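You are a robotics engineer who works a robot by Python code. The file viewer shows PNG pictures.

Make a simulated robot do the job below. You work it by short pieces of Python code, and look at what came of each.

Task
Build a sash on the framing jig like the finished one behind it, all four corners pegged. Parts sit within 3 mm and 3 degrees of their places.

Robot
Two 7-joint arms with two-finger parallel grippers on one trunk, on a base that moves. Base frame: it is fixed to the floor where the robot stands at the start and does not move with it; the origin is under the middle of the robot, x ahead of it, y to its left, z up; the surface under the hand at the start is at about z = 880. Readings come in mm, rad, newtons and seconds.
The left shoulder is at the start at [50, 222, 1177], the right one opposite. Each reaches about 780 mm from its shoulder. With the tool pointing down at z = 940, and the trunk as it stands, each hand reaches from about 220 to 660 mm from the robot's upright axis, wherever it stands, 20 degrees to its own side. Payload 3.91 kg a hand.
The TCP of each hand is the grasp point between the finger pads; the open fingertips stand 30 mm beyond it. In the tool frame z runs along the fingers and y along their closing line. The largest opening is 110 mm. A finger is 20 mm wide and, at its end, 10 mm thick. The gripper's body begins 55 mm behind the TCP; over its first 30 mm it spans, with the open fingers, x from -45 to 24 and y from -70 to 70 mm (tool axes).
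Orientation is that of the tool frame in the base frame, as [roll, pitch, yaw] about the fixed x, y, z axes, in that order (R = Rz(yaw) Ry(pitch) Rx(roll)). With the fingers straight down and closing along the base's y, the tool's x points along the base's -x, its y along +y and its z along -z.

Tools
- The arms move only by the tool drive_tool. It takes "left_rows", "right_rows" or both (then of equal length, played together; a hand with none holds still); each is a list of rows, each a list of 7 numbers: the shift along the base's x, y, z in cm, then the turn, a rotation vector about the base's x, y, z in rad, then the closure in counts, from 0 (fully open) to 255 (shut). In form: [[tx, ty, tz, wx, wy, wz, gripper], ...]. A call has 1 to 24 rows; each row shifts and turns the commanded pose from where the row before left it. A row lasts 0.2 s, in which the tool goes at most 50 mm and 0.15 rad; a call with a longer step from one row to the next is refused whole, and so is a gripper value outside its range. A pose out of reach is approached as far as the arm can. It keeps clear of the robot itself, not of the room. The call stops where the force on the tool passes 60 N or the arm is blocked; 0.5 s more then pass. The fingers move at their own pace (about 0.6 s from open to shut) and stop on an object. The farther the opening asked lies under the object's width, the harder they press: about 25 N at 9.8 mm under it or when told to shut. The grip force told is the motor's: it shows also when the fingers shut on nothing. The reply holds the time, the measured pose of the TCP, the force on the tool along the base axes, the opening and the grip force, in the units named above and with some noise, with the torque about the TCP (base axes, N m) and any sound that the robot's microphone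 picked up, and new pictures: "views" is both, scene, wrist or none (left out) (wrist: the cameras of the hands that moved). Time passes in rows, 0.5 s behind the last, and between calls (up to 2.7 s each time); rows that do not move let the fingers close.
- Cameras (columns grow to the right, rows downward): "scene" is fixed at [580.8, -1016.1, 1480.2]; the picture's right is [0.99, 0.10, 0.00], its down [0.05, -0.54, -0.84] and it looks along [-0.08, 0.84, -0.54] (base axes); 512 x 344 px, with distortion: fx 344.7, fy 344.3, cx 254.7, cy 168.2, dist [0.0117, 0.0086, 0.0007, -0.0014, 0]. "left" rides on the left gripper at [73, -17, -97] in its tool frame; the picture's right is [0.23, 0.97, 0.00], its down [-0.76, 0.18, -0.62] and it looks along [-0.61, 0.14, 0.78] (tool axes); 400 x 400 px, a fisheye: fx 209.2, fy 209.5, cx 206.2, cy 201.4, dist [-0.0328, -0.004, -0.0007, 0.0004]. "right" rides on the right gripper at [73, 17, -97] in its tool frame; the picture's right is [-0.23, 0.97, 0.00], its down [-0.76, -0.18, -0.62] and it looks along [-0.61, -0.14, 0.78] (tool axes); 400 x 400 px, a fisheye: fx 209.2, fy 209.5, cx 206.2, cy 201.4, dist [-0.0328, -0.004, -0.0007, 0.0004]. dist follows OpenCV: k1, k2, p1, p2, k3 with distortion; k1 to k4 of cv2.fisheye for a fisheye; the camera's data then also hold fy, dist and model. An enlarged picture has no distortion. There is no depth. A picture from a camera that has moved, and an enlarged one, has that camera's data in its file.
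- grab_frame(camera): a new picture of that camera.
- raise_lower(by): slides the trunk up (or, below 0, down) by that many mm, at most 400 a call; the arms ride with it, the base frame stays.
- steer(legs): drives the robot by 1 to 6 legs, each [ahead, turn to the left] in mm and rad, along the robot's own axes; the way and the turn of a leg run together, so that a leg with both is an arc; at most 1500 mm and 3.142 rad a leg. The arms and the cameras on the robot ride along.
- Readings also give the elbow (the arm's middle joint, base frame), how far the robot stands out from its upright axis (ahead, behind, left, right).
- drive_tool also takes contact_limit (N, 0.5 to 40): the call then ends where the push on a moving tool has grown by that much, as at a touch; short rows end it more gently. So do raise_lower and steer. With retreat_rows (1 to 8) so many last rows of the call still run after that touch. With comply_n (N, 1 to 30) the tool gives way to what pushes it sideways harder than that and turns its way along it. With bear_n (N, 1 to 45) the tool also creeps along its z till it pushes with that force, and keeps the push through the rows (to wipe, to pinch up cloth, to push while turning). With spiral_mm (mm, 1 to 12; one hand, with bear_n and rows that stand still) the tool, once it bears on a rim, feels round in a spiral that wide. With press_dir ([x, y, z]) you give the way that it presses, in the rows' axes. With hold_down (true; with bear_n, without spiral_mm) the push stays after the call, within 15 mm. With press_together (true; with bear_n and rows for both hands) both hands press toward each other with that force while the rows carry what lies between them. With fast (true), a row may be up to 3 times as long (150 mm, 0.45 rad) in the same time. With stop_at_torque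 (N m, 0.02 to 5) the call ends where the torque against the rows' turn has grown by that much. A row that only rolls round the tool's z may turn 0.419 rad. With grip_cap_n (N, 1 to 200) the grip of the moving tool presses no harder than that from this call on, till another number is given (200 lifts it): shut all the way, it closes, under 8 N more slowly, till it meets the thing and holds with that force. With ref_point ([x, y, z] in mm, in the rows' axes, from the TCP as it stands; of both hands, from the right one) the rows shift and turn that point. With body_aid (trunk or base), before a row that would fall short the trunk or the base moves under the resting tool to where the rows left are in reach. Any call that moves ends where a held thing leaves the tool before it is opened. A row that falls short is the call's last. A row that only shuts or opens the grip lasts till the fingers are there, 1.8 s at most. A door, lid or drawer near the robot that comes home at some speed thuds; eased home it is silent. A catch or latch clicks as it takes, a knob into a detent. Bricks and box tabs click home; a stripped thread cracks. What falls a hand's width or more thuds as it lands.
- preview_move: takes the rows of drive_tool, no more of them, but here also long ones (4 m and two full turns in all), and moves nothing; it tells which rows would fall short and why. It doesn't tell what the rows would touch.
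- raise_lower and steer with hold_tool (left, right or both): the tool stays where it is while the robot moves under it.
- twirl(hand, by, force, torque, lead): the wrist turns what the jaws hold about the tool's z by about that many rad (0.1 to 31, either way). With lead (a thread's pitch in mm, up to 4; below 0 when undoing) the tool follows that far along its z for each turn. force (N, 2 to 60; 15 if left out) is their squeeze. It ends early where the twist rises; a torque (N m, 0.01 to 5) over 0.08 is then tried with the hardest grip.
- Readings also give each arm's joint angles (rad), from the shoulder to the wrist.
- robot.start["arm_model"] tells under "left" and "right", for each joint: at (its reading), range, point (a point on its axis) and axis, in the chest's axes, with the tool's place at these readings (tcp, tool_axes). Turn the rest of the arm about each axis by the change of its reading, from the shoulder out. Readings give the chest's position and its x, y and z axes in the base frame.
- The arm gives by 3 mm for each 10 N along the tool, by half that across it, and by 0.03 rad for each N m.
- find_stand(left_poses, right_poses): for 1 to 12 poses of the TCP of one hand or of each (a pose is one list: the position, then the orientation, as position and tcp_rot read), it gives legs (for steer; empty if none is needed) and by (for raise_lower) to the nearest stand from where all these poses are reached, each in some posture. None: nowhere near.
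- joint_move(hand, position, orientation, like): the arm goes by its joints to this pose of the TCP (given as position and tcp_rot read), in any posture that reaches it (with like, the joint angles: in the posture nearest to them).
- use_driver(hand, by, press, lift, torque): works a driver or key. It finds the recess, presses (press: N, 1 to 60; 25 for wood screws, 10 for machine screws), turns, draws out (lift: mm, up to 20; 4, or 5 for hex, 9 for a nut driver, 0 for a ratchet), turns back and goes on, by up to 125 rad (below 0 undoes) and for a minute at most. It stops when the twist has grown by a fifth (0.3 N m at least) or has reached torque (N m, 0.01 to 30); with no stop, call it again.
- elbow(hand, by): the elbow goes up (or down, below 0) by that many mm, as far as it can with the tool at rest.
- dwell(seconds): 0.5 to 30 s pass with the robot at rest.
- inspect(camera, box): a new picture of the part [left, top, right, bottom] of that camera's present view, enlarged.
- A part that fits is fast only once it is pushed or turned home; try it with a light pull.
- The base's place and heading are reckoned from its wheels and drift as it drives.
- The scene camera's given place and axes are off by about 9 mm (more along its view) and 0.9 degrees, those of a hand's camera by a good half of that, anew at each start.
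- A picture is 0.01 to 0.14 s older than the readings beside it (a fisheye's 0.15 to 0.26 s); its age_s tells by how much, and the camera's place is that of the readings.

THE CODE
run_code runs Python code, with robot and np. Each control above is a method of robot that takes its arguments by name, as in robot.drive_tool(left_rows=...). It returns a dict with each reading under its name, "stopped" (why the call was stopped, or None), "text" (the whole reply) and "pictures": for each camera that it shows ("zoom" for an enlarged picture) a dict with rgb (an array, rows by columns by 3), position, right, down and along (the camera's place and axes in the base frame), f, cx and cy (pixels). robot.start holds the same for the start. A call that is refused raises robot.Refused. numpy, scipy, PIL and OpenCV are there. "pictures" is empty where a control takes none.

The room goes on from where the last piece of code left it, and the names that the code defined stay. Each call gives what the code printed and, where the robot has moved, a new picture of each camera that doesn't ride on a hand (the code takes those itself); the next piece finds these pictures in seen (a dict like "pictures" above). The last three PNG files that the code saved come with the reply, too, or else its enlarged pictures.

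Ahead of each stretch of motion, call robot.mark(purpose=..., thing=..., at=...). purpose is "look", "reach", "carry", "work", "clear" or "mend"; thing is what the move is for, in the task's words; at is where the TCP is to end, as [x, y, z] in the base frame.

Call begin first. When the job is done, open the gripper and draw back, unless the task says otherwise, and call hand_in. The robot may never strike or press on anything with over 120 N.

Request:
begin()

```text
The code runs in /workdir/runs/start0.
time_s: 0.0
left_position: [368.4, 166.3, 1201.5]
left_tcp_rot: [3.141, 0.0, -3.139]
left_ft_force: [-1.0, 0.4, 0.2]
left_moment: [0.0, 0.01, 0.02]
left_opening: 109.9
left_finger_force: 0.1
left_joint angles: [2.086, 0.75, -1.473, 1.838, -1.07, 1.883, -1.953]
left_elbow: [249.1, 412.7, 1289.9]
right_position: [371.7, -158.8, 1150.0]
right_tcp_rot: [-3.141, 0.0, -3.141]
right_ft_force: [0.5, 0.0, 0.0]
right_moment: [0.02, -0.01, 0.01]
right_opening: 110.1
right_finger_force: 0.1
right_joint angles: [1.731, 0.726, -1.19, 1.932, -1.265, 1.976, -1.848]
right_elbow: [278.5, -405.4, 1222.6]
trunk travel left (down, up): [-419.0, 63.0]
robot x, y, heading: [1.0, 2.2, -0.0]
stands out: [416.0, 293.0, 473.0, 473.0]
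chest position: [-0.7, -0.5, 1177.2]
chest axes: [[1.0, 0.0, 0.0], [0.0, 1.0, 0.0], [0.0, 0.0, 1.0]]
at 0 s; pictures: scene
```

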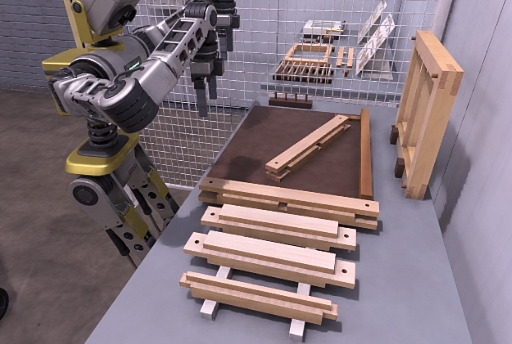

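```python
from PIL import Image
import cv2, json
print(robot.start.keys())
print(robot.start['text'])
print(robot.start['arm_model'])
p=robot.start['pictures']['scene']
print({k:(v if k!='rgb' else v.shape) for k,v in p.items()})
def save(p,name,s=1):
    im=Image.fromarray(p['rgb'])
    if s!=1: im=im.resize((int(im.width*s),int(im.height*s)),Image.LANCZOS)
    im.save(name)
r=robot.grab_frame(camera='left'); pl=r['pictures']['left']; save(pl,'l.png',2)
print({k:(v if k!='rgb' else v.shape) for k,v in pl.items()})
r=robot.grab_frame(camera='right'); pr=r['pictures']['right']; save(pr,'r.png',2)
r=robot.inspect(camera='scene',box=[150,0,512,344]); z=r['pictures']['zoom']; save(z,'z.png')
print({k:(v if k!='rgb' else v.shape) for k,v in z.items()})
```

```text
dict_keys(['stopped', 'text', 'time_s', 'left_position', 'left_tcp_rot', 'left_ft_force', 'left_moment', 'left_opening', 'left_finger_force', 'left_joint angles', 'left_elbow', 'right_position', 'right_tcp_rot', 'right_ft_force', 'right_moment', 'right_opening', 'right_finger_force', 'right_joint angles', 'right_elbow', 'trunk travel left (down, up)', 'robot x, y, heading', 'stands out', 'chest position', 'chest axes', 'pictures', 'arm_model'])
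time_s: 0.0
left_position: [368.4, 166.3, 1201.5]
left_tcp_rot: [3.141, 0.0, -3.139]
left_ft_force: [-1.0, 0.4, 0.2]
left_moment: [0.0, 0.01, 0.02]
left_opening: 109.9
left_finger_force: 0.1
left_joint angles: [2.086, 0.75, -1.473, 1.838, -1.07, 1.883, -1.953]
left_elbow: [249.1, 412.7, 1289.9]
right_position: [371.7, -158.8, 1150.0]
right_tcp_rot: [-3.141, 0.0, -3.141]
right_ft_force: [0.5, 0.0, 0.0]
right_moment: [0.02, -0.01, 0.01]
right_opening: 110.1
right_finger_force: 0.1
right_joint angles: [1.731, 0.726, -1.19, 1.932, -1.265, 1.976, -1.848]
right_elbow: [278.5, -405.4, 1222.6]
trunk travel left (down, up): [-419.0, 63.0]
robot x, y, heading: [1.0, 2.2, -0.0]
stands out: [416.0, 293.0, 473.0, 473.0]
chest position: [-0.7, -0.5, 1177.2]
chest axes: [[1.0, 0.0, 0.0], [0.0, 1.0, 0.0], [0.0, 0.0, 1.0]]
{'left': {'at': [2.08532, 0.75032, -1.47341, 1.83748, -1.06901, 1.88408, -1.95337], 'range': [[-1.15192, 2.96706], [-0.40143, 2.56563], [-2.56563, 2.56563], [0.03491, 2.51327], [-2.86234, 2.86234], [-2.00713, 2.00713], [-3.00197, 3.00197]], 'point': [[50.0, 157.8, 0.0], [50.0, 222.2, 0.0], [106.9, 283.1, 32.1], [250.4, 410.6, 115.5], [298.3, 338.7, 153.1], [368.0, 165.9, 213.6], [368.1, 165.9, 158.6]], 'axis': [[0.0, -1.0, 0.0], [-0.4921, 0.0, 0.8706], [-0.6368, -0.6819, -0.3599], [0.5475, -0.0711, -0.8338], [-0.356, 0.8819, -0.309], [0.9273, 0.3744, 0.0001], [-0.0004, 0.0008, 1.0]], 'slides': [False, False, False, False, False, False, False], 'tcp': [368.1, 165.8, 23.6], 'tool_axes': [[-1.0, -0.0012, -0.0004], [-0.0012, 1.0, -0.0008], [0.0004, -0.0008, -1.0]]}, 'right': {'at': [1.73119, 0.72623, -1.18962, 1.93278, -1.26519, 1.97484, -1.84848], 'range': [[-1.15192, 2.96706], [-0.40143, 2.56563], [-2.56563, 2.56563], [0.03491, 2.51327], [-2.86234, 2.86234], [-2.00713, 2.00713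], [-3.00197, 3.00197]], 'point': [[50.0, -157.8, 0.0], [50.0, -222.2, 0.0], [115.9, -281.5, 10.7], [280.6, -406.0, 44.9], [321.6, -332.0, 86.6], [370.9, -158.8, 163.7], [371.0, -158.8, 108.7]], 'axis': [[0.0, -1.0, 0.0], [0.1598, 0.0, -0.9872], [0.7381, -0.6641, 0.1195], [-0.3922, -0.2781, 0.8768], [0.2522, 0.8842, 0.3932], [-0.9616, 0.2743, 0.0], [0.0001, 0.0001, -1.0]], 'slides': [False, False, False, False, False, False, False], 'tcp': [371.0, -158.8, -26.3], 'tool_axes': [[-1.0, 0.0002, -0.0001], [0.0002, 1.0, 0.0001], [0.0001, 0.0001, -1.0]]}}
{'position': array([  580.8, -1016.1,  1480.2]), 'right': array([0.9949, 0.1006, 0.    ]), 'down': array([ 0.0543, -0.5366, -0.8421]), 'along': array([-0.0847,  0.8378, -0.5394]), 'f': 344.7, 'cx': 254.7, 'cy': 168.2, 'fy': 344.3, 'dist': array([ 0.0117,  0.0086,  0.0007, -0.0014,  0.    ]), 'model': 'radial', 'age_s': 0.094, 'rgb': (344, 512, 3)}
{'position': array([ 295.2,  149. , 1298.6]), 'right': array([-0.2279,  0.9737, -0.0019]), 'down': array([0.7614, 0.1794, 0.6229]), 'along': array([ 0.6069,  0.1405, -0.7823]), 'f': 209.2, 'cx': 206.2, 'cy': 201.4, 'fy': 209.5, 'dist': array([-0.0328, -0.004 , -0.0007,  0.0004]), 'model': 'fisheye', 'age_s': 0.168, 'rgb': (400, 400, 3)}
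{'position': array([  580.8, -1016.1,  1480.2]), 'right': array([0.9949, 0.1006, 0.    ]), 'down': array([ 0.0543, -0.5366, -0.8421]), 'along': array([-0.0847,  0.8378, -0.5394]), 'f': 347.2, 'cx': 248.5, 'cy': 169.1, 'age_s': 0.094, 'rgb': (346, 512, 3)}
at 0 s; pictures: l.png, r.png, z.png
```

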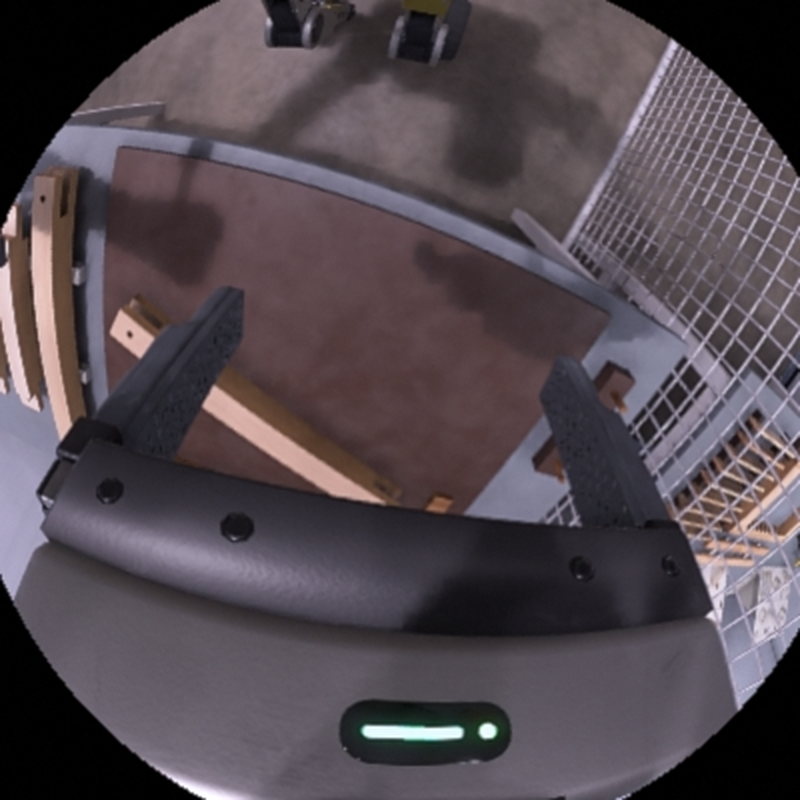

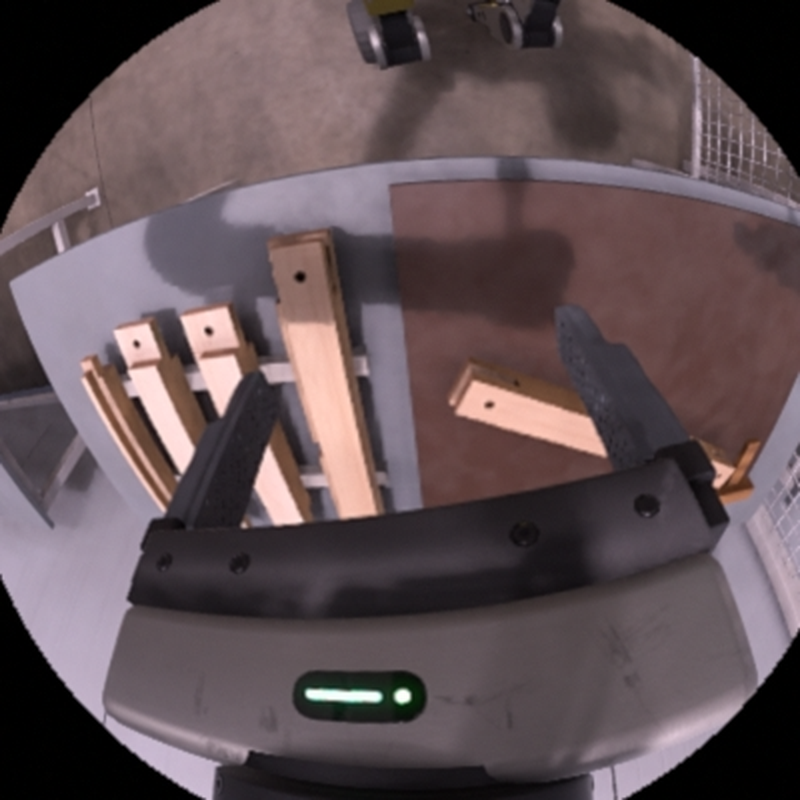

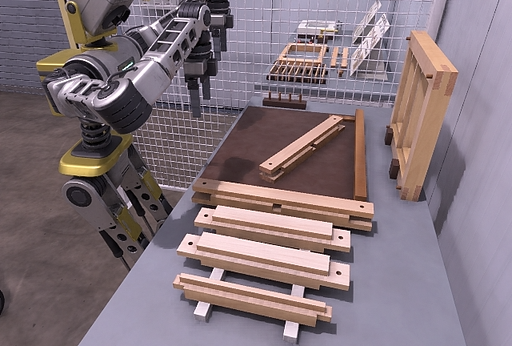

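```python
Z={}
def zoom(cam,box,name,s=2):
    r=robot.inspect(camera=cam,box=box); z=r['pictures']['zoom']; Z[name]=z; save(z,name+'.png',s); 
    print(name,z['rgb'].shape,z['f'],z['cx'],z['cy']); return z
zoom('scene',[330,20,512,210],'model')
zoom('scene',[240,85,400,205],'jig')
zoom('scene',[165,170,395,344],'parts')
```

```text
model (346, 512, 3) 627.1 36.1 269.3
jig (346, 512, 3) 991.5 68.1 239.5
parts (346, 512, 3) 687.2 205.3 -3.7
at 0 s; pictures: model.png, jig.png, parts.png
```

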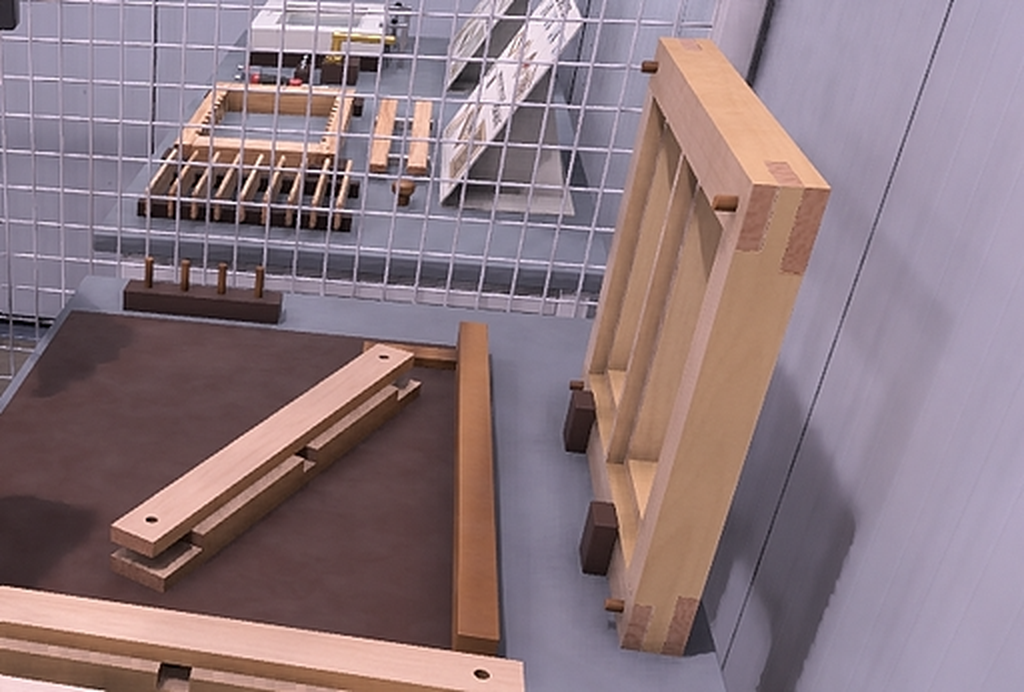

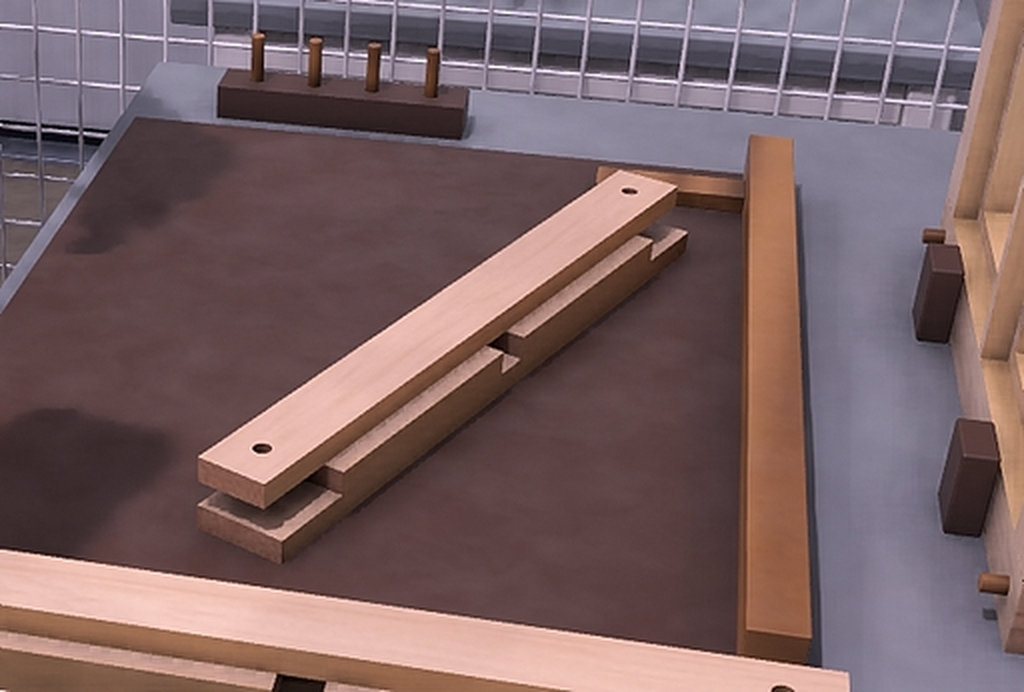

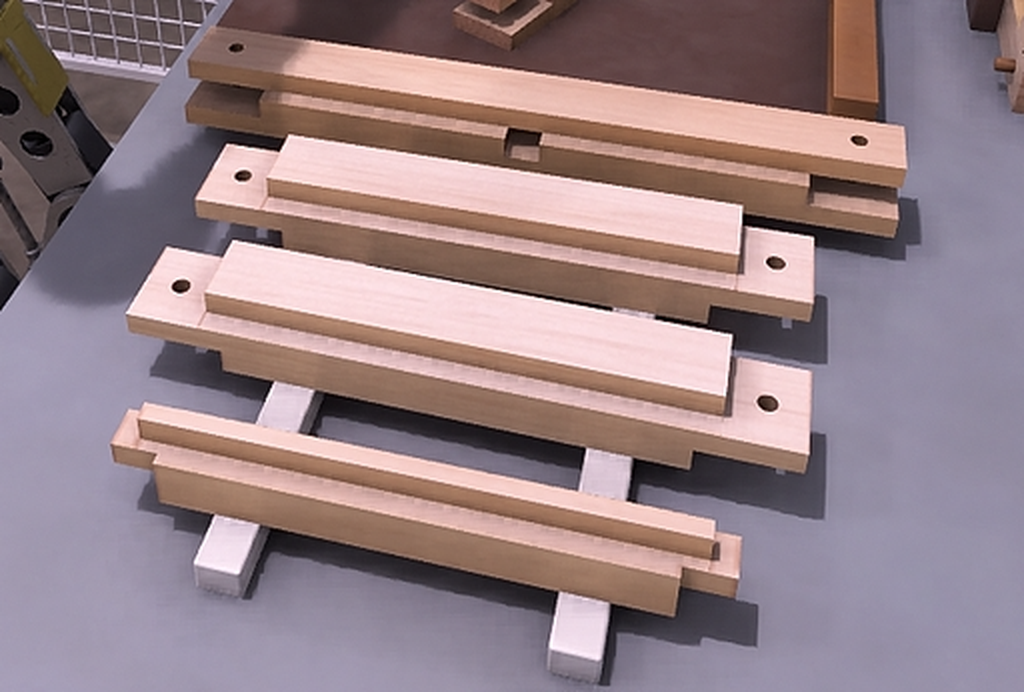

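```python
zoom('scene',[385,25,480,90],'m1')
zoom('scene',[380,80,475,145],'m2')
zoom('scene',[370,140,465,205],'m3')
```

```text
m1 (346, 512, 3) 1831.0 -685.1 759.7
m2 (346, 512, 3) 1833.4 -660.9 468.9
m3 (346, 512, 3) 1831.0 -607.0 150.1
at 0 s; pictures: m1.png, m2.png, m3.png
```

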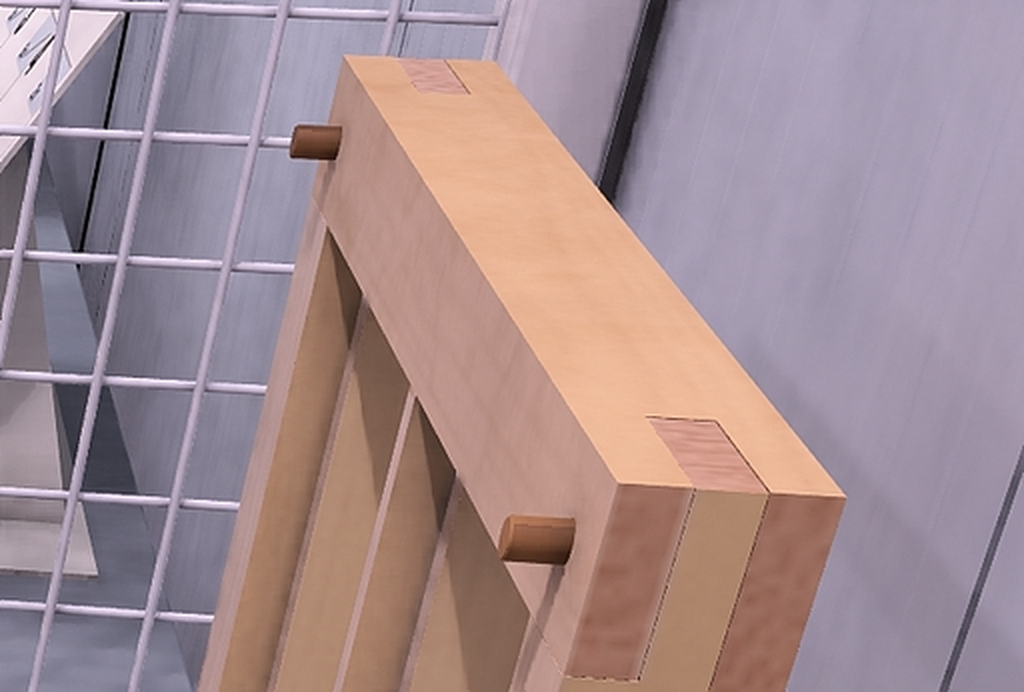

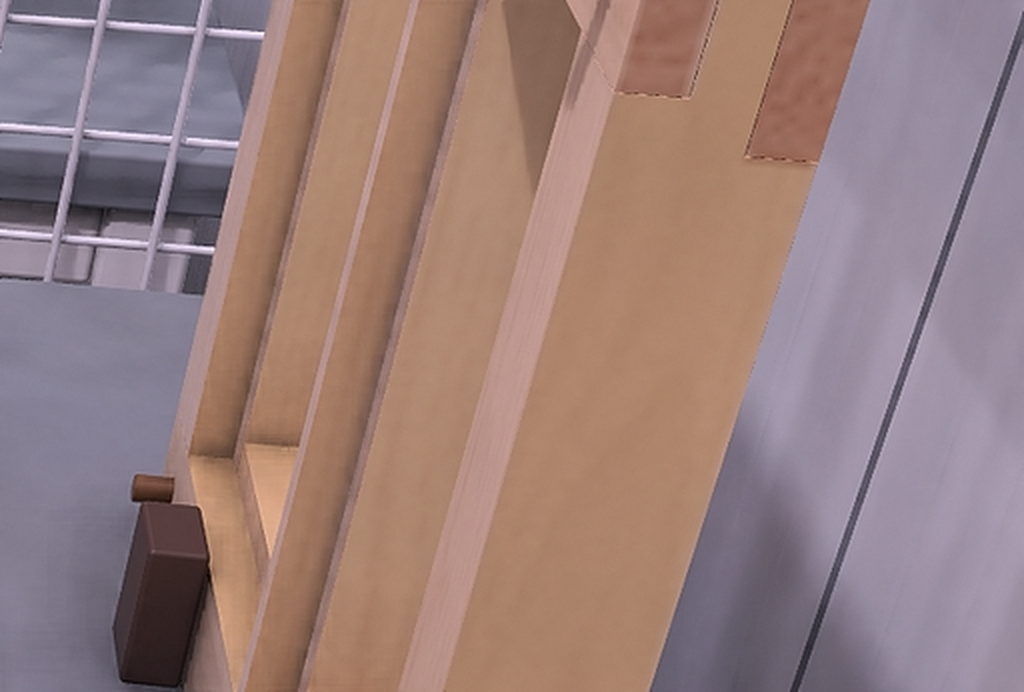

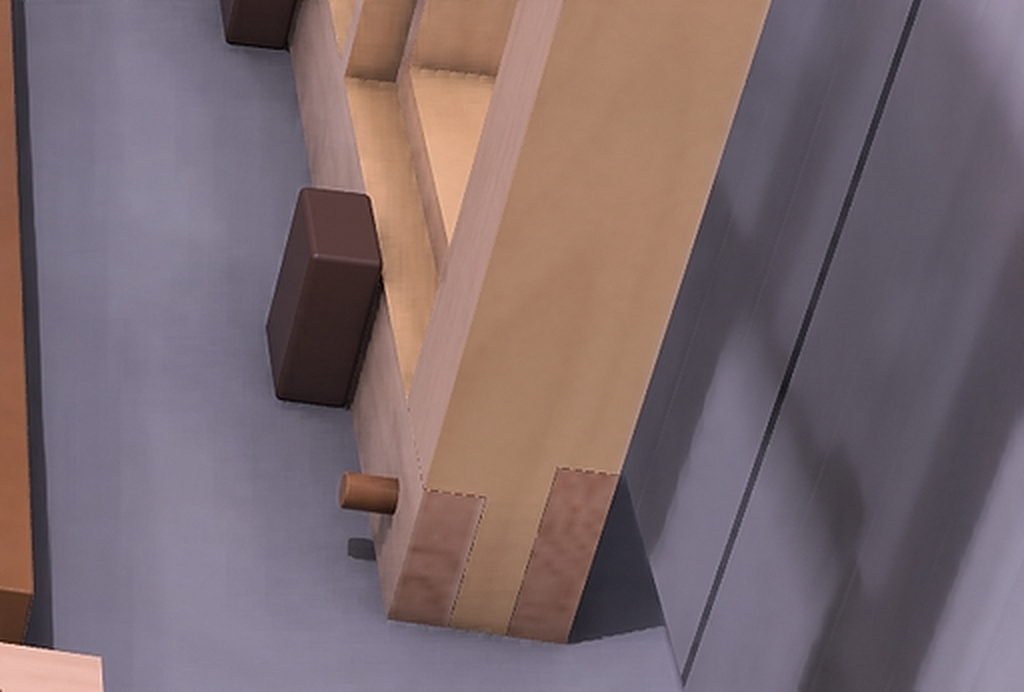

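```python
zoom('scene',[180,170,270,230],'p1')
zoom('scene',[300,190,390,250],'p2')
zoom('scene',[170,225,260,295],'p3')
```

```text
p1 (346, 512, 3) 1963.0 424.9 -8.3
p2 (346, 512, 3) 1963.0 -257.9 -122.2
p3 (346, 512, 3) 1704.7 451.7 -280.7
at 0 s; pictures: p1.png, p2.png, p3.png
```

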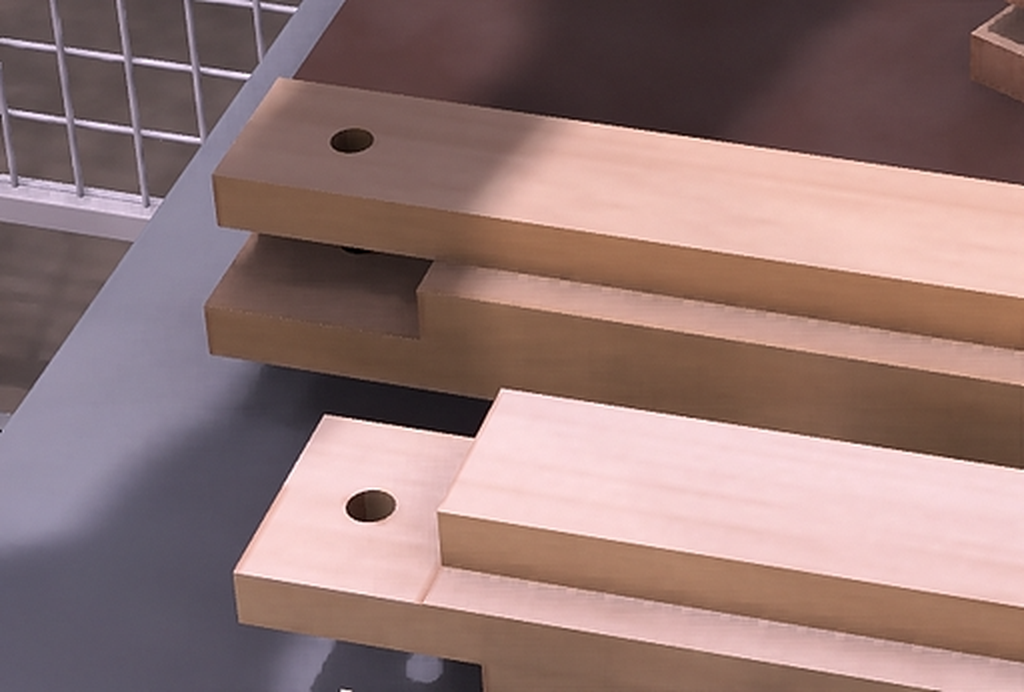

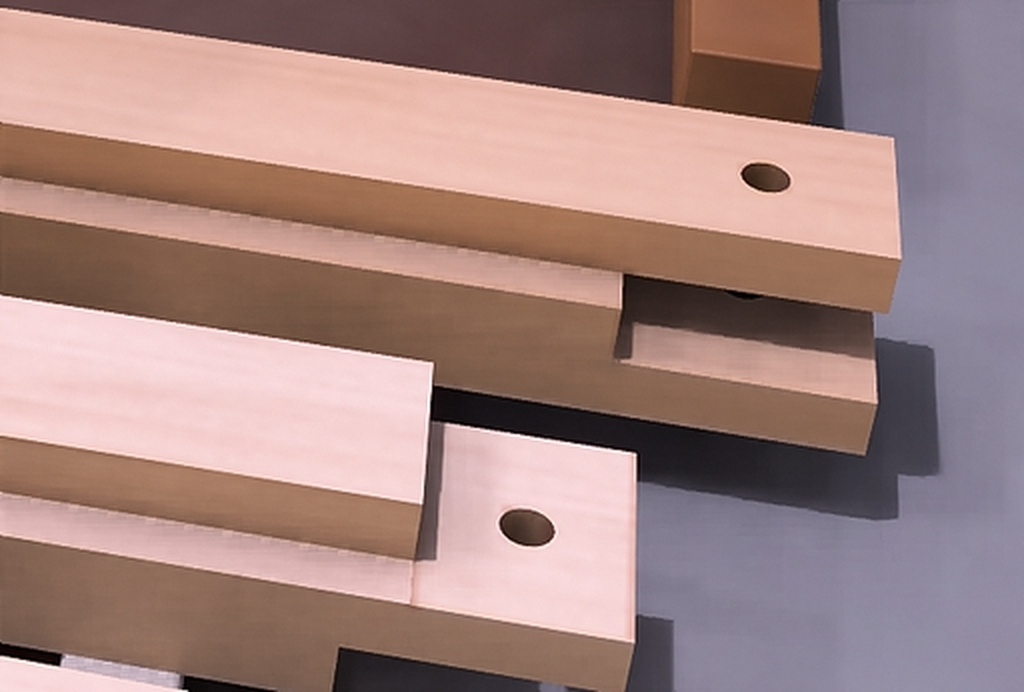

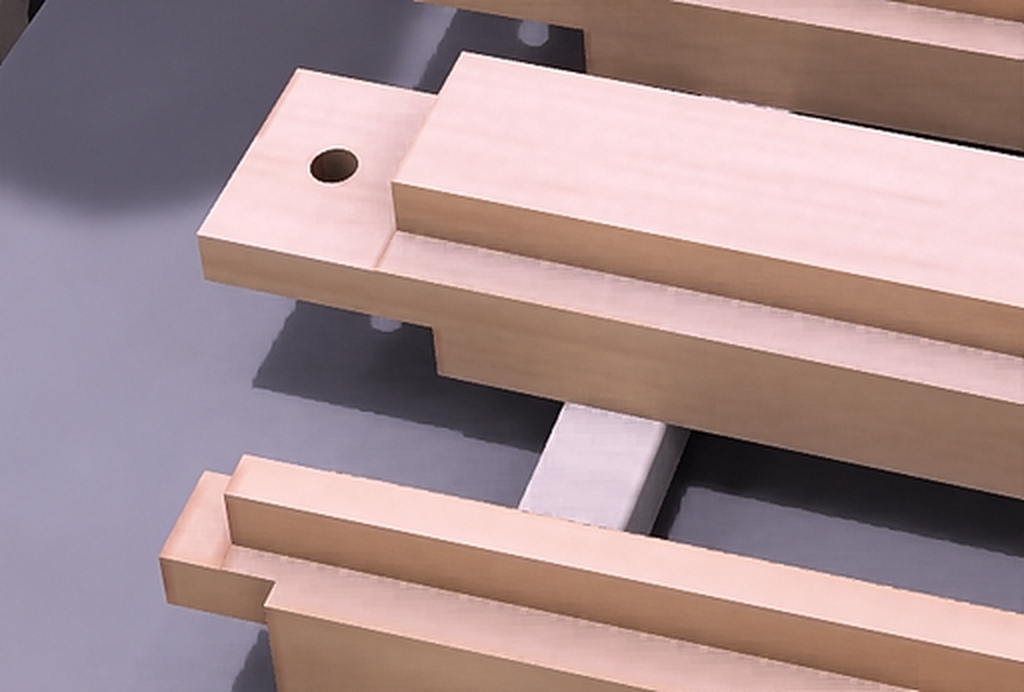

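```python
zoom('scene',[280,245,390,330],'p4')
zoom('scene',[250,130,335,187],'j1')
zoom('scene',[300,100,385,157],'j2')
```

```text
p4 (346, 512, 3) 1406.9 -71.5 -313.0
j1 (346, 512, 3) 2076.2 28.0 231.3
j2 (346, 512, 3) 2076.2 -272.8 412.0
at 0 s; pictures: p4.png, j1.png, j2.png
```

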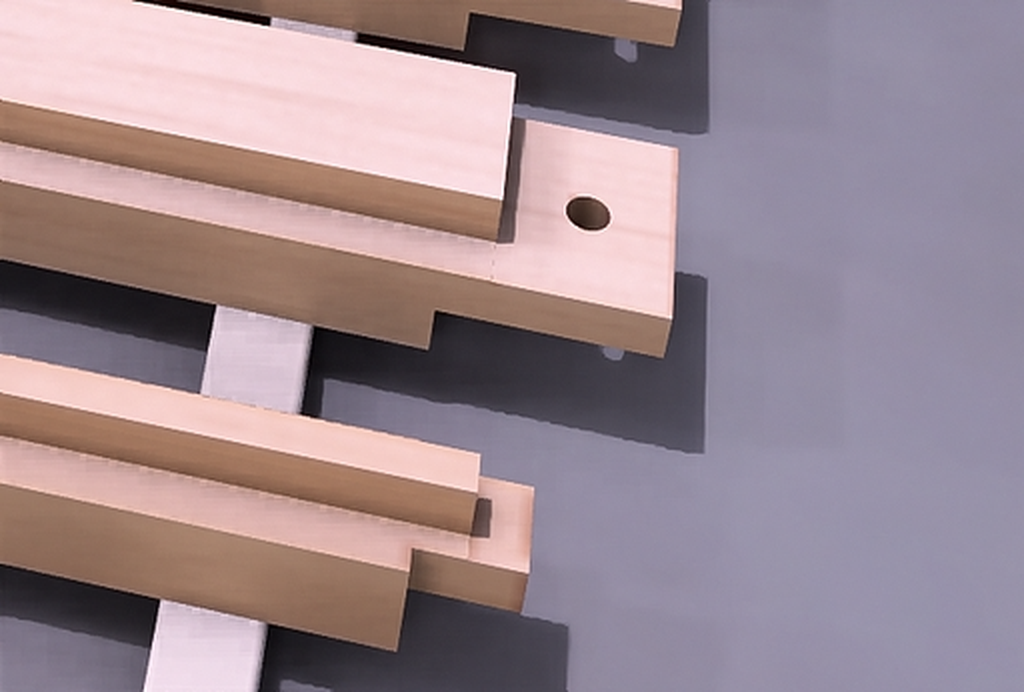

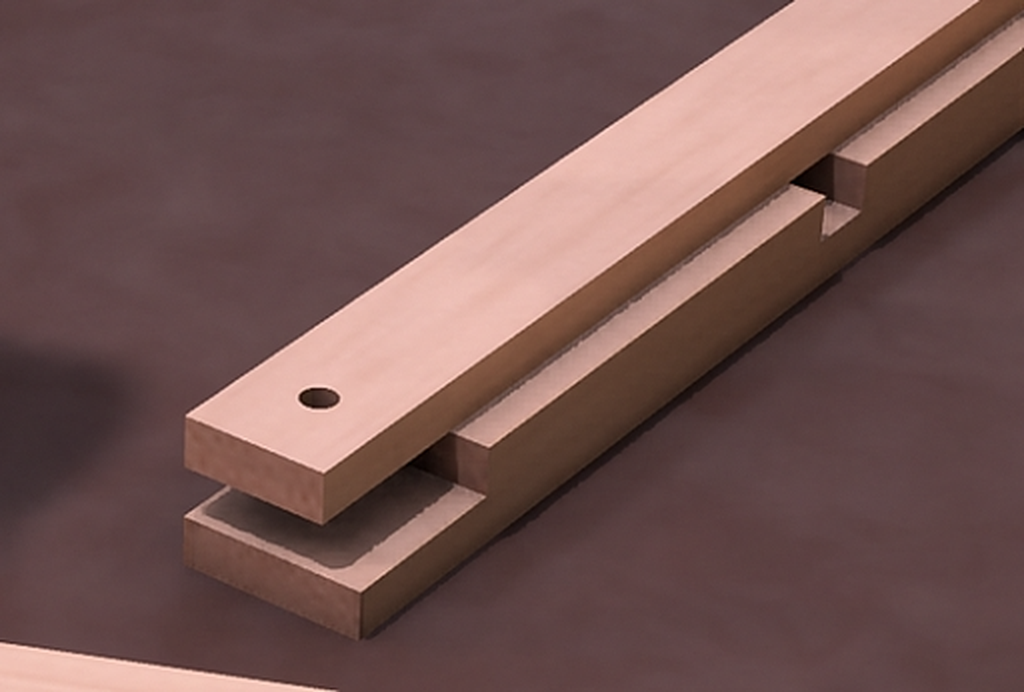

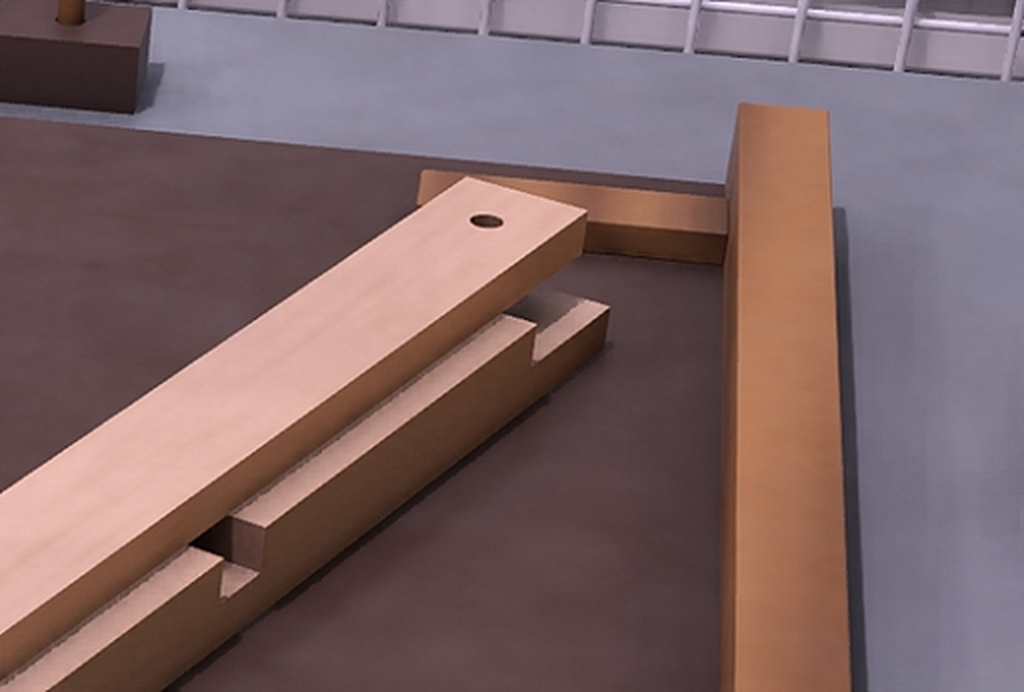

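```python
zoom('right',[30,105,200,270],'r1')
zoom('right',[200,150,385,265],'r2')
zoom('left',[40,130,240,265],'l1')
for k in ['r1','r2','l1']: print({a:b for a,b in Z[k].items() if a!='rgb'})
```

```text
r1 (400, 400, 3) 301.6 408.8 237.8
r2 (400, 400, 3) 304.6 9.3 185.3
l1 (400, 400, 3) 306.6 347.5 208.9
{'position': array([ 297.5, -142. , 1249.2]), 'right': array([ 2.275e-01,  9.738e-01, -6.000e-04]), 'down': array([ 0.7612, -0.1775,  0.6237]), 'along': array([ 0.6072, -0.1423, -0.7816]), 'f': 301.6, 'cx': 408.8, 'cy': 237.8, 'age_s': 0.172}
{'position': array([ 297.5, -142. , 1249.2]), 'right': array([ 2.275e-01,  9.738e-01, -6.000e-04]), 'down': array([ 0.7612, -0.1775,  0.6237]), 'along': array([ 0.6072, -0.1423, -0.7816]), 'f': 304.6, 'cx': 9.3, 'cy': 185.3, 'age_s': 0.172}
{'position': array([ 295.2,  149. , 1298.6]), 'right': array([-0.2279,  0.9737, -0.0019]), 'down': array([0.7614, 0.1794, 0.6229]), 'along': array([ 0.6069,  0.1405, -0.7823]), 'f': 306.6, 'cx': 347.5, 'cy': 208.9, 'age_s': 0.168}
at 0 s; pictures: r1.png, r2.png, l1.png
```

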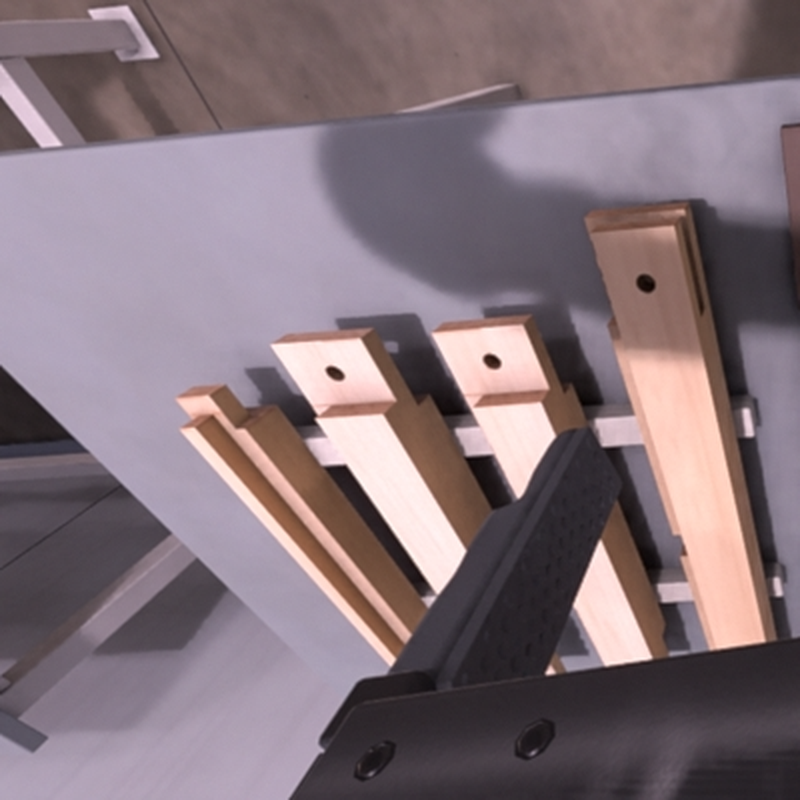

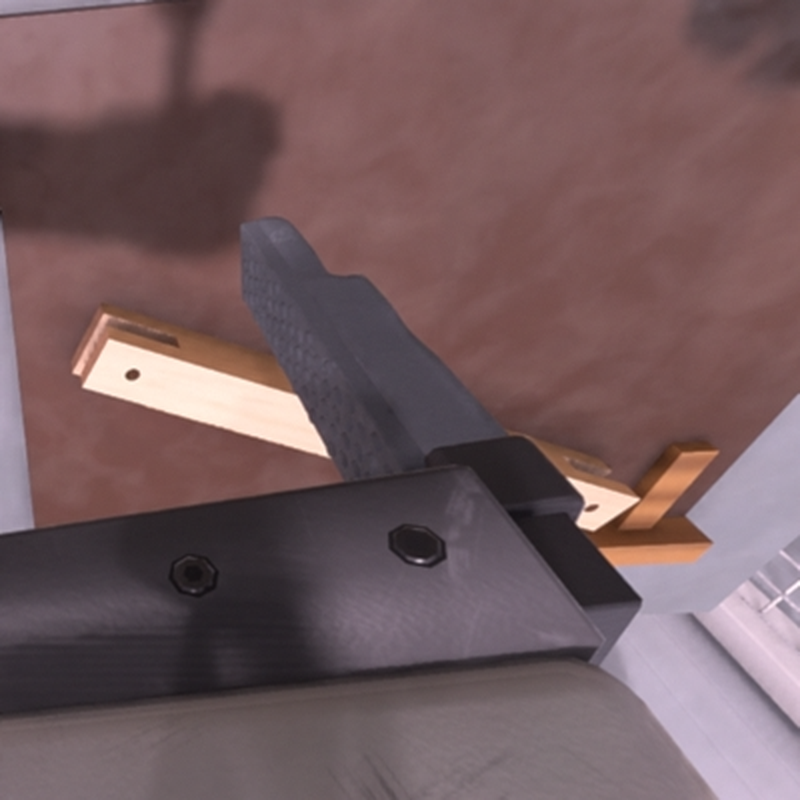

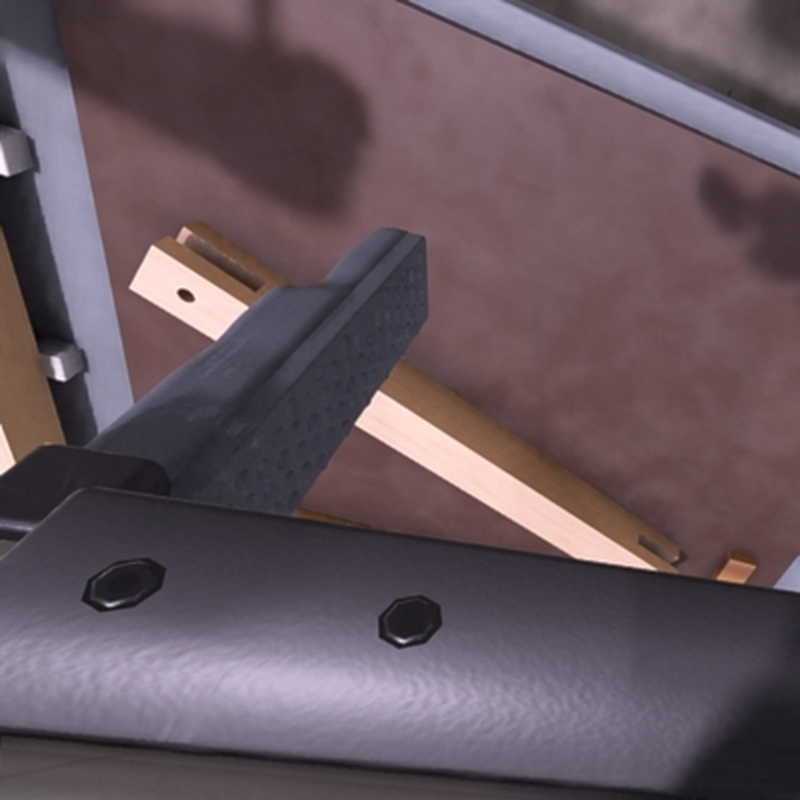

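```python
np.set_printoptions(precision=1,suppress=True,linewidth=160)
def ray(p,u,v,s=2):
    # u,v in saved (scaled) image coordinates
    u=(u+0.5)/s-0.5; v=(v+0.5)/s-0.5
    fy=p.get('fy',p['f'])
    K=np.array([[p['f'],0,p['cx']],[0,fy,p['cy']],[0,0,1.]])
    if p.get('model')=='fisheye':
        xd=(u-p['cx'])/p['f']; yd=(v-p['cy'])/fy; td=np.hypot(xd,yd); k=p['dist']; t=td
        for i in range(20): t=td/(1+k[0]*t**2+k[1]*t**4+k[2]*t**6+k[3]*t**8)
        c=np.array([np.sin(t)*xd/td,np.sin(t)*yd/td,np.cos(t)])
    elif p.get('model')=='radial':
        x,y=cv2.undistortPoints(np.array([[[u,v]]],float),K,np.array(p['dist']))[0,0]; c=np.array([x,y,1])
    else: c=np.array([(u-p['cx'])/p['f'],(v-p['cy'])/fy,1])
    d=c[0]*p['right']+c[1]*p['down']+c[2]*p['along']
    return np.array(p['position'],float),d/np.linalg.norm(d)
def onz(p,u,v,z,s=2):
    o,d=ray(p,u,v,s); return o+d*(z-o[2])/d[2]
def tri(*obs):
    A=np.zeros((3,3));b=np.zeros(3);R=[]
    for ob in obs:
        p=Z[ob[0]] if isinstance(ob[0],str) else ob[0]
        o,d=ray(p,*ob[1:]); M=np.eye(3)-np.outer(d,d); A+=M;b+=M@o;R.append((o,M))
    x=np.linalg.solve(A,b); return x,np.array([np.linalg.norm(M@(x-o)) for o,M in R])
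print('stileB hole',tri(('p1',352,140),('r1',646,283)))
print('rail1 hole',tri(('p1',371,505),('r1',492,361)))
print('rail2 hole',tri(('p3',334,165),('r1',335,373)))
print('stileA hole',tri(('j1',318,398),('r2',132,374),('l1',186,295)))
print('stileA hole',tri(('r2',132,374),('l1',186,295)))
print('stileA hole2',tri(('j2',486,220),('r2',591,508)))
print('board corner',tri(('jig',135,117),(pl,611,315)))
print('board corner2',tri((pr,390,184),(pl,118,146)))
print('fence far top',tri(('j2',739,103),('r2',711,543)))
```

```text
stileB hole (array([ 387.6, -257.3,  940.9]), array([3.9, 3.9]))
rail1 hole (array([ 415.2, -371.5,  925.4]), array([4.3, 4.3]))
rail2 hole (array([ 400.5, -468.9,  925.3]), array([4.8, 4.8]))
stileA hole (array([ 556.1, -130.7,  936.1]), array([2.3, 4.7, 4.1]))
stileA hole (array([ 549. , -127.2,  945.4]), array([2.5, 2.5]))
stileA hole2 (array([783.2, 216.4, 934.5]), array([0.3, 0.3]))
board corner (array([433. , 420.2, 887.7]), array([1.5, 1.5]))
board corner2 (array([ 338. , -171.8,  897.9]), array([5., 5.]))
fence far top (array([885. , 354.9, 919.8]), array([0.3, 0.3]))
at 0 s; pictures: none, as the robot has not moved
```

```python
zb=888
def P(n,u,v,z): return onz(Z[n],u,v,z)
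def ht(n,top,bot,z):
    b=P(n,*bot,z); o,d=ray(Z[n],*top); t=(b-o)[:2]@d[:2]/(d[:2]@d[:2]); return (o+t*d)[2]-z
print('T',ht('j1',(186,415),(184,565),zb),ht('j1',(185,468),(184,565),zb),ht('j1',(184,515),(184,565),zb))
T=48
a=P('j1',186,415,zb+T);b=P('j2',467,177,zb+T); e=(b-a)/np.linalg.norm(b-a); n=np.array([e[1],-e[0],0])
print(a,b,np.linalg.norm(b-a),np.degrees(np.arctan2(e[1],e[0])))
for nm,im,u,v,h in [('top in',"j1",325,474,T),('bot out','j1',184,565,0),('bot in','j1',360,640,0),('hole','j1',318,398,T),('slot','j1',490,447,32),('mo','j1',824,196,32),('mo','j1',866,166,32),('slot2','j2',536,323,32),('hole2','j2',486,220,T),('far in','j2',587,210,T),('far in bot','j2',604,348,0)]:
    q=P(im,u,v,zb+h)-a; print(nm,round(q@e,1),round(q@n,1))
print('fence h',ht('j2',(726,198),(722,264),zb),ht('j2',(724,234),(722,264),zb))
print('stop',P('j2',722,264,zb),P('j2',586,253,zb))
print('fence bottom',P('j2',720,690,zb),P('jig',737,650,zb))
print('model bottom',P('m3',388,618,878),P('m3',568,642,878))
print('model h',ht('model',(748,186),(619,647),878))
for uv in [(616,484),(846,497),(345,56),(496,61),(647,416),(716,421),(693,489),(768,492),(420,94),(470,95)]: print(uv,P('m1',*uv,878+360))
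```

```text
T 45.021501536859205 29.350247482516806 15.236337627129615
[ 525.  -145.7  936. ] [779.9 245.4 936. ] 466.83532321279466 56.90170351666697
top in -0.3 42.6
bot out 4.0 -2.7
bot in 5.0 51.5
hole 27.0 20.7
slot 56.5 53.4
mo 223.3 52.9
mo 245.9 53.3
slot2 414.4 52.8
hole2 440.5 20.2
far in 467.4 41.5
far in bot 474.9 51.4
fence h 23.59441159595349 10.783508306809154
stop [875.1 292.7 888. ] [830.9 297.  888. ]
fence bottom [831.3   8.2 888. ] [ 794.9 -220.3  888. ]
model bottom [ 930.  -194.7  878. ] [ 974.9 -200.6  878. ]
model h 363.4243043999718
(616, 484) [ 934.2 -176.5 1238. ]
(846, 497) [ 980.6 -181.2 1238. ]
(345, 56) [1010.1  297.1 1238. ]
(496, 61) [1056.5  293.8 1238. ]
(647, 416) [ 959.8 -121.3 1238. ]
(716, 421) [ 974.2 -123.9 1238. ]
(693, 489) [ 949.6 -178.5 1238. ]
(768, 492) [ 965.1 -179.2 1238. ]
(420, 94) [1016.4  238.8 1238. ]
(470, 95) [1031.5  238.9 1238. ]
at 0 s; pictures: none, as the robot has not moved
```

```python
zoom('scene',[0,0,280,344],'rob')
zoom('scene',[250,75,335,130],'pegs')
zoom('scene',[170,0,260,130],'hands')
```

```text
rob (346, 512, 3) 347.1 263.3 169.1
pegs (346, 512, 3) 2076.2 28.0 568.8
hands (346, 512, 3) 917.3 361.2 447.1
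at 0 s; pictures: rob.png, pegs.png, hands.png
```

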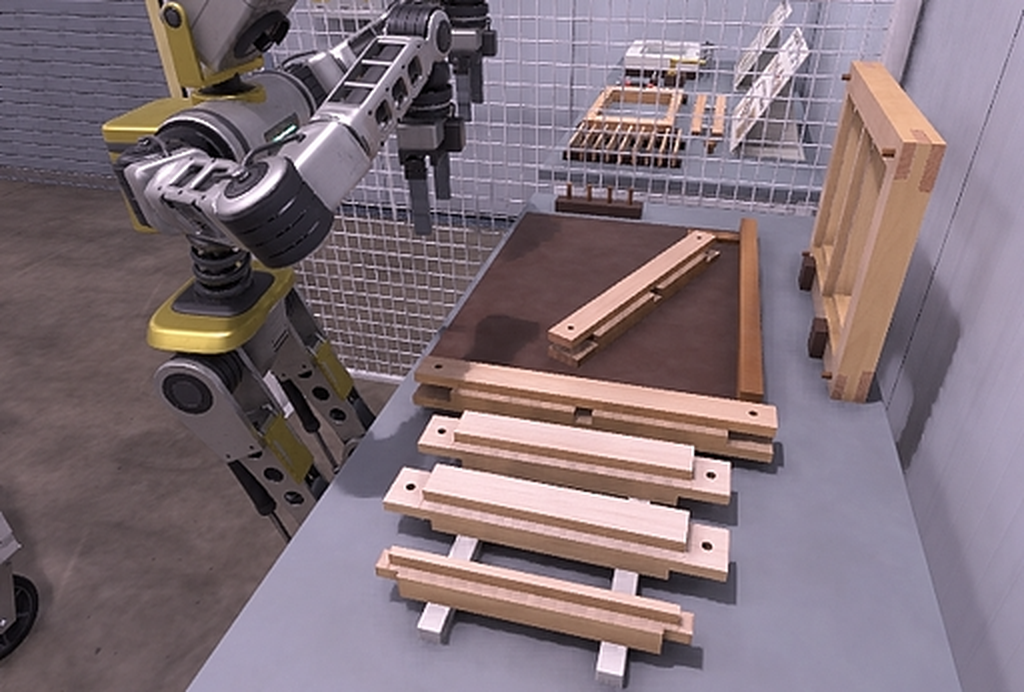

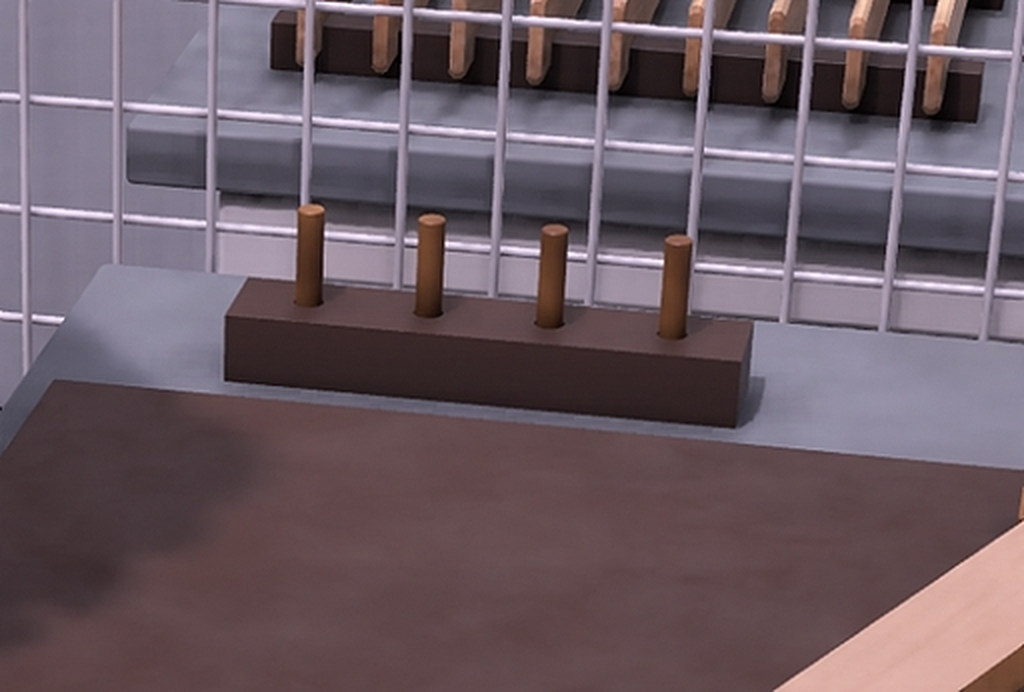

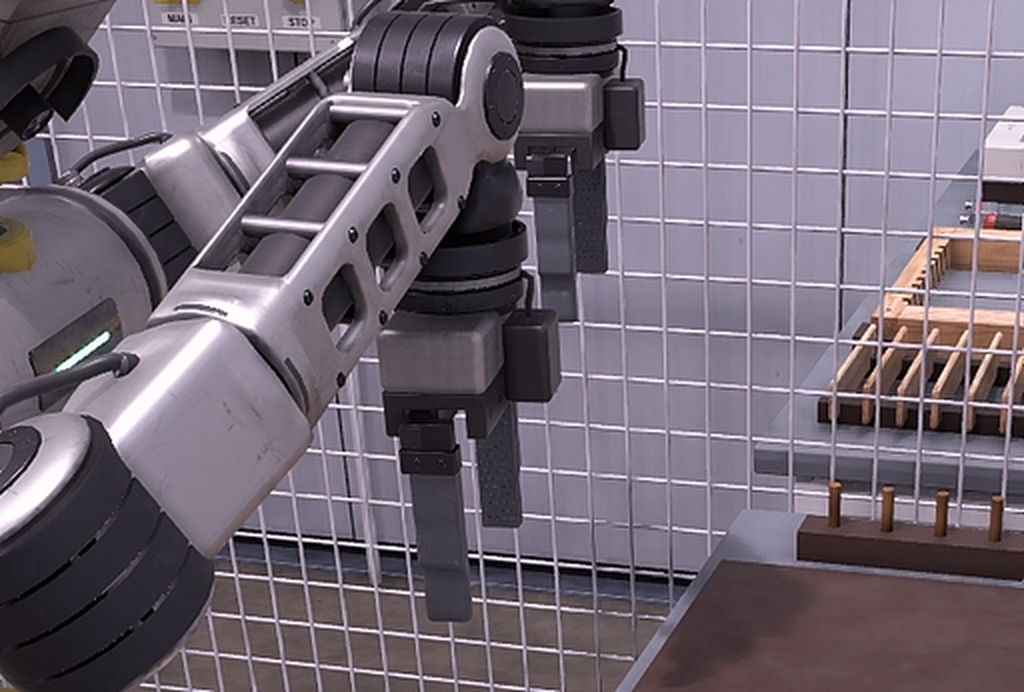

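```python
zoom('left',[250,140,360,250],'l2')
zoom('left',[110,0,250,100],'l3')
zoom('right',[160,0,300,110],'r3')
```

```text
l2 (400, 400, 3) 523.9 -111.9 222.5
l3 (400, 400, 3) 301.9 281.3 561.1
r3 (400, 400, 3) 292.3 128.4 537.9
at 0 s; pictures: l2.png, l3.png, r3.png
```

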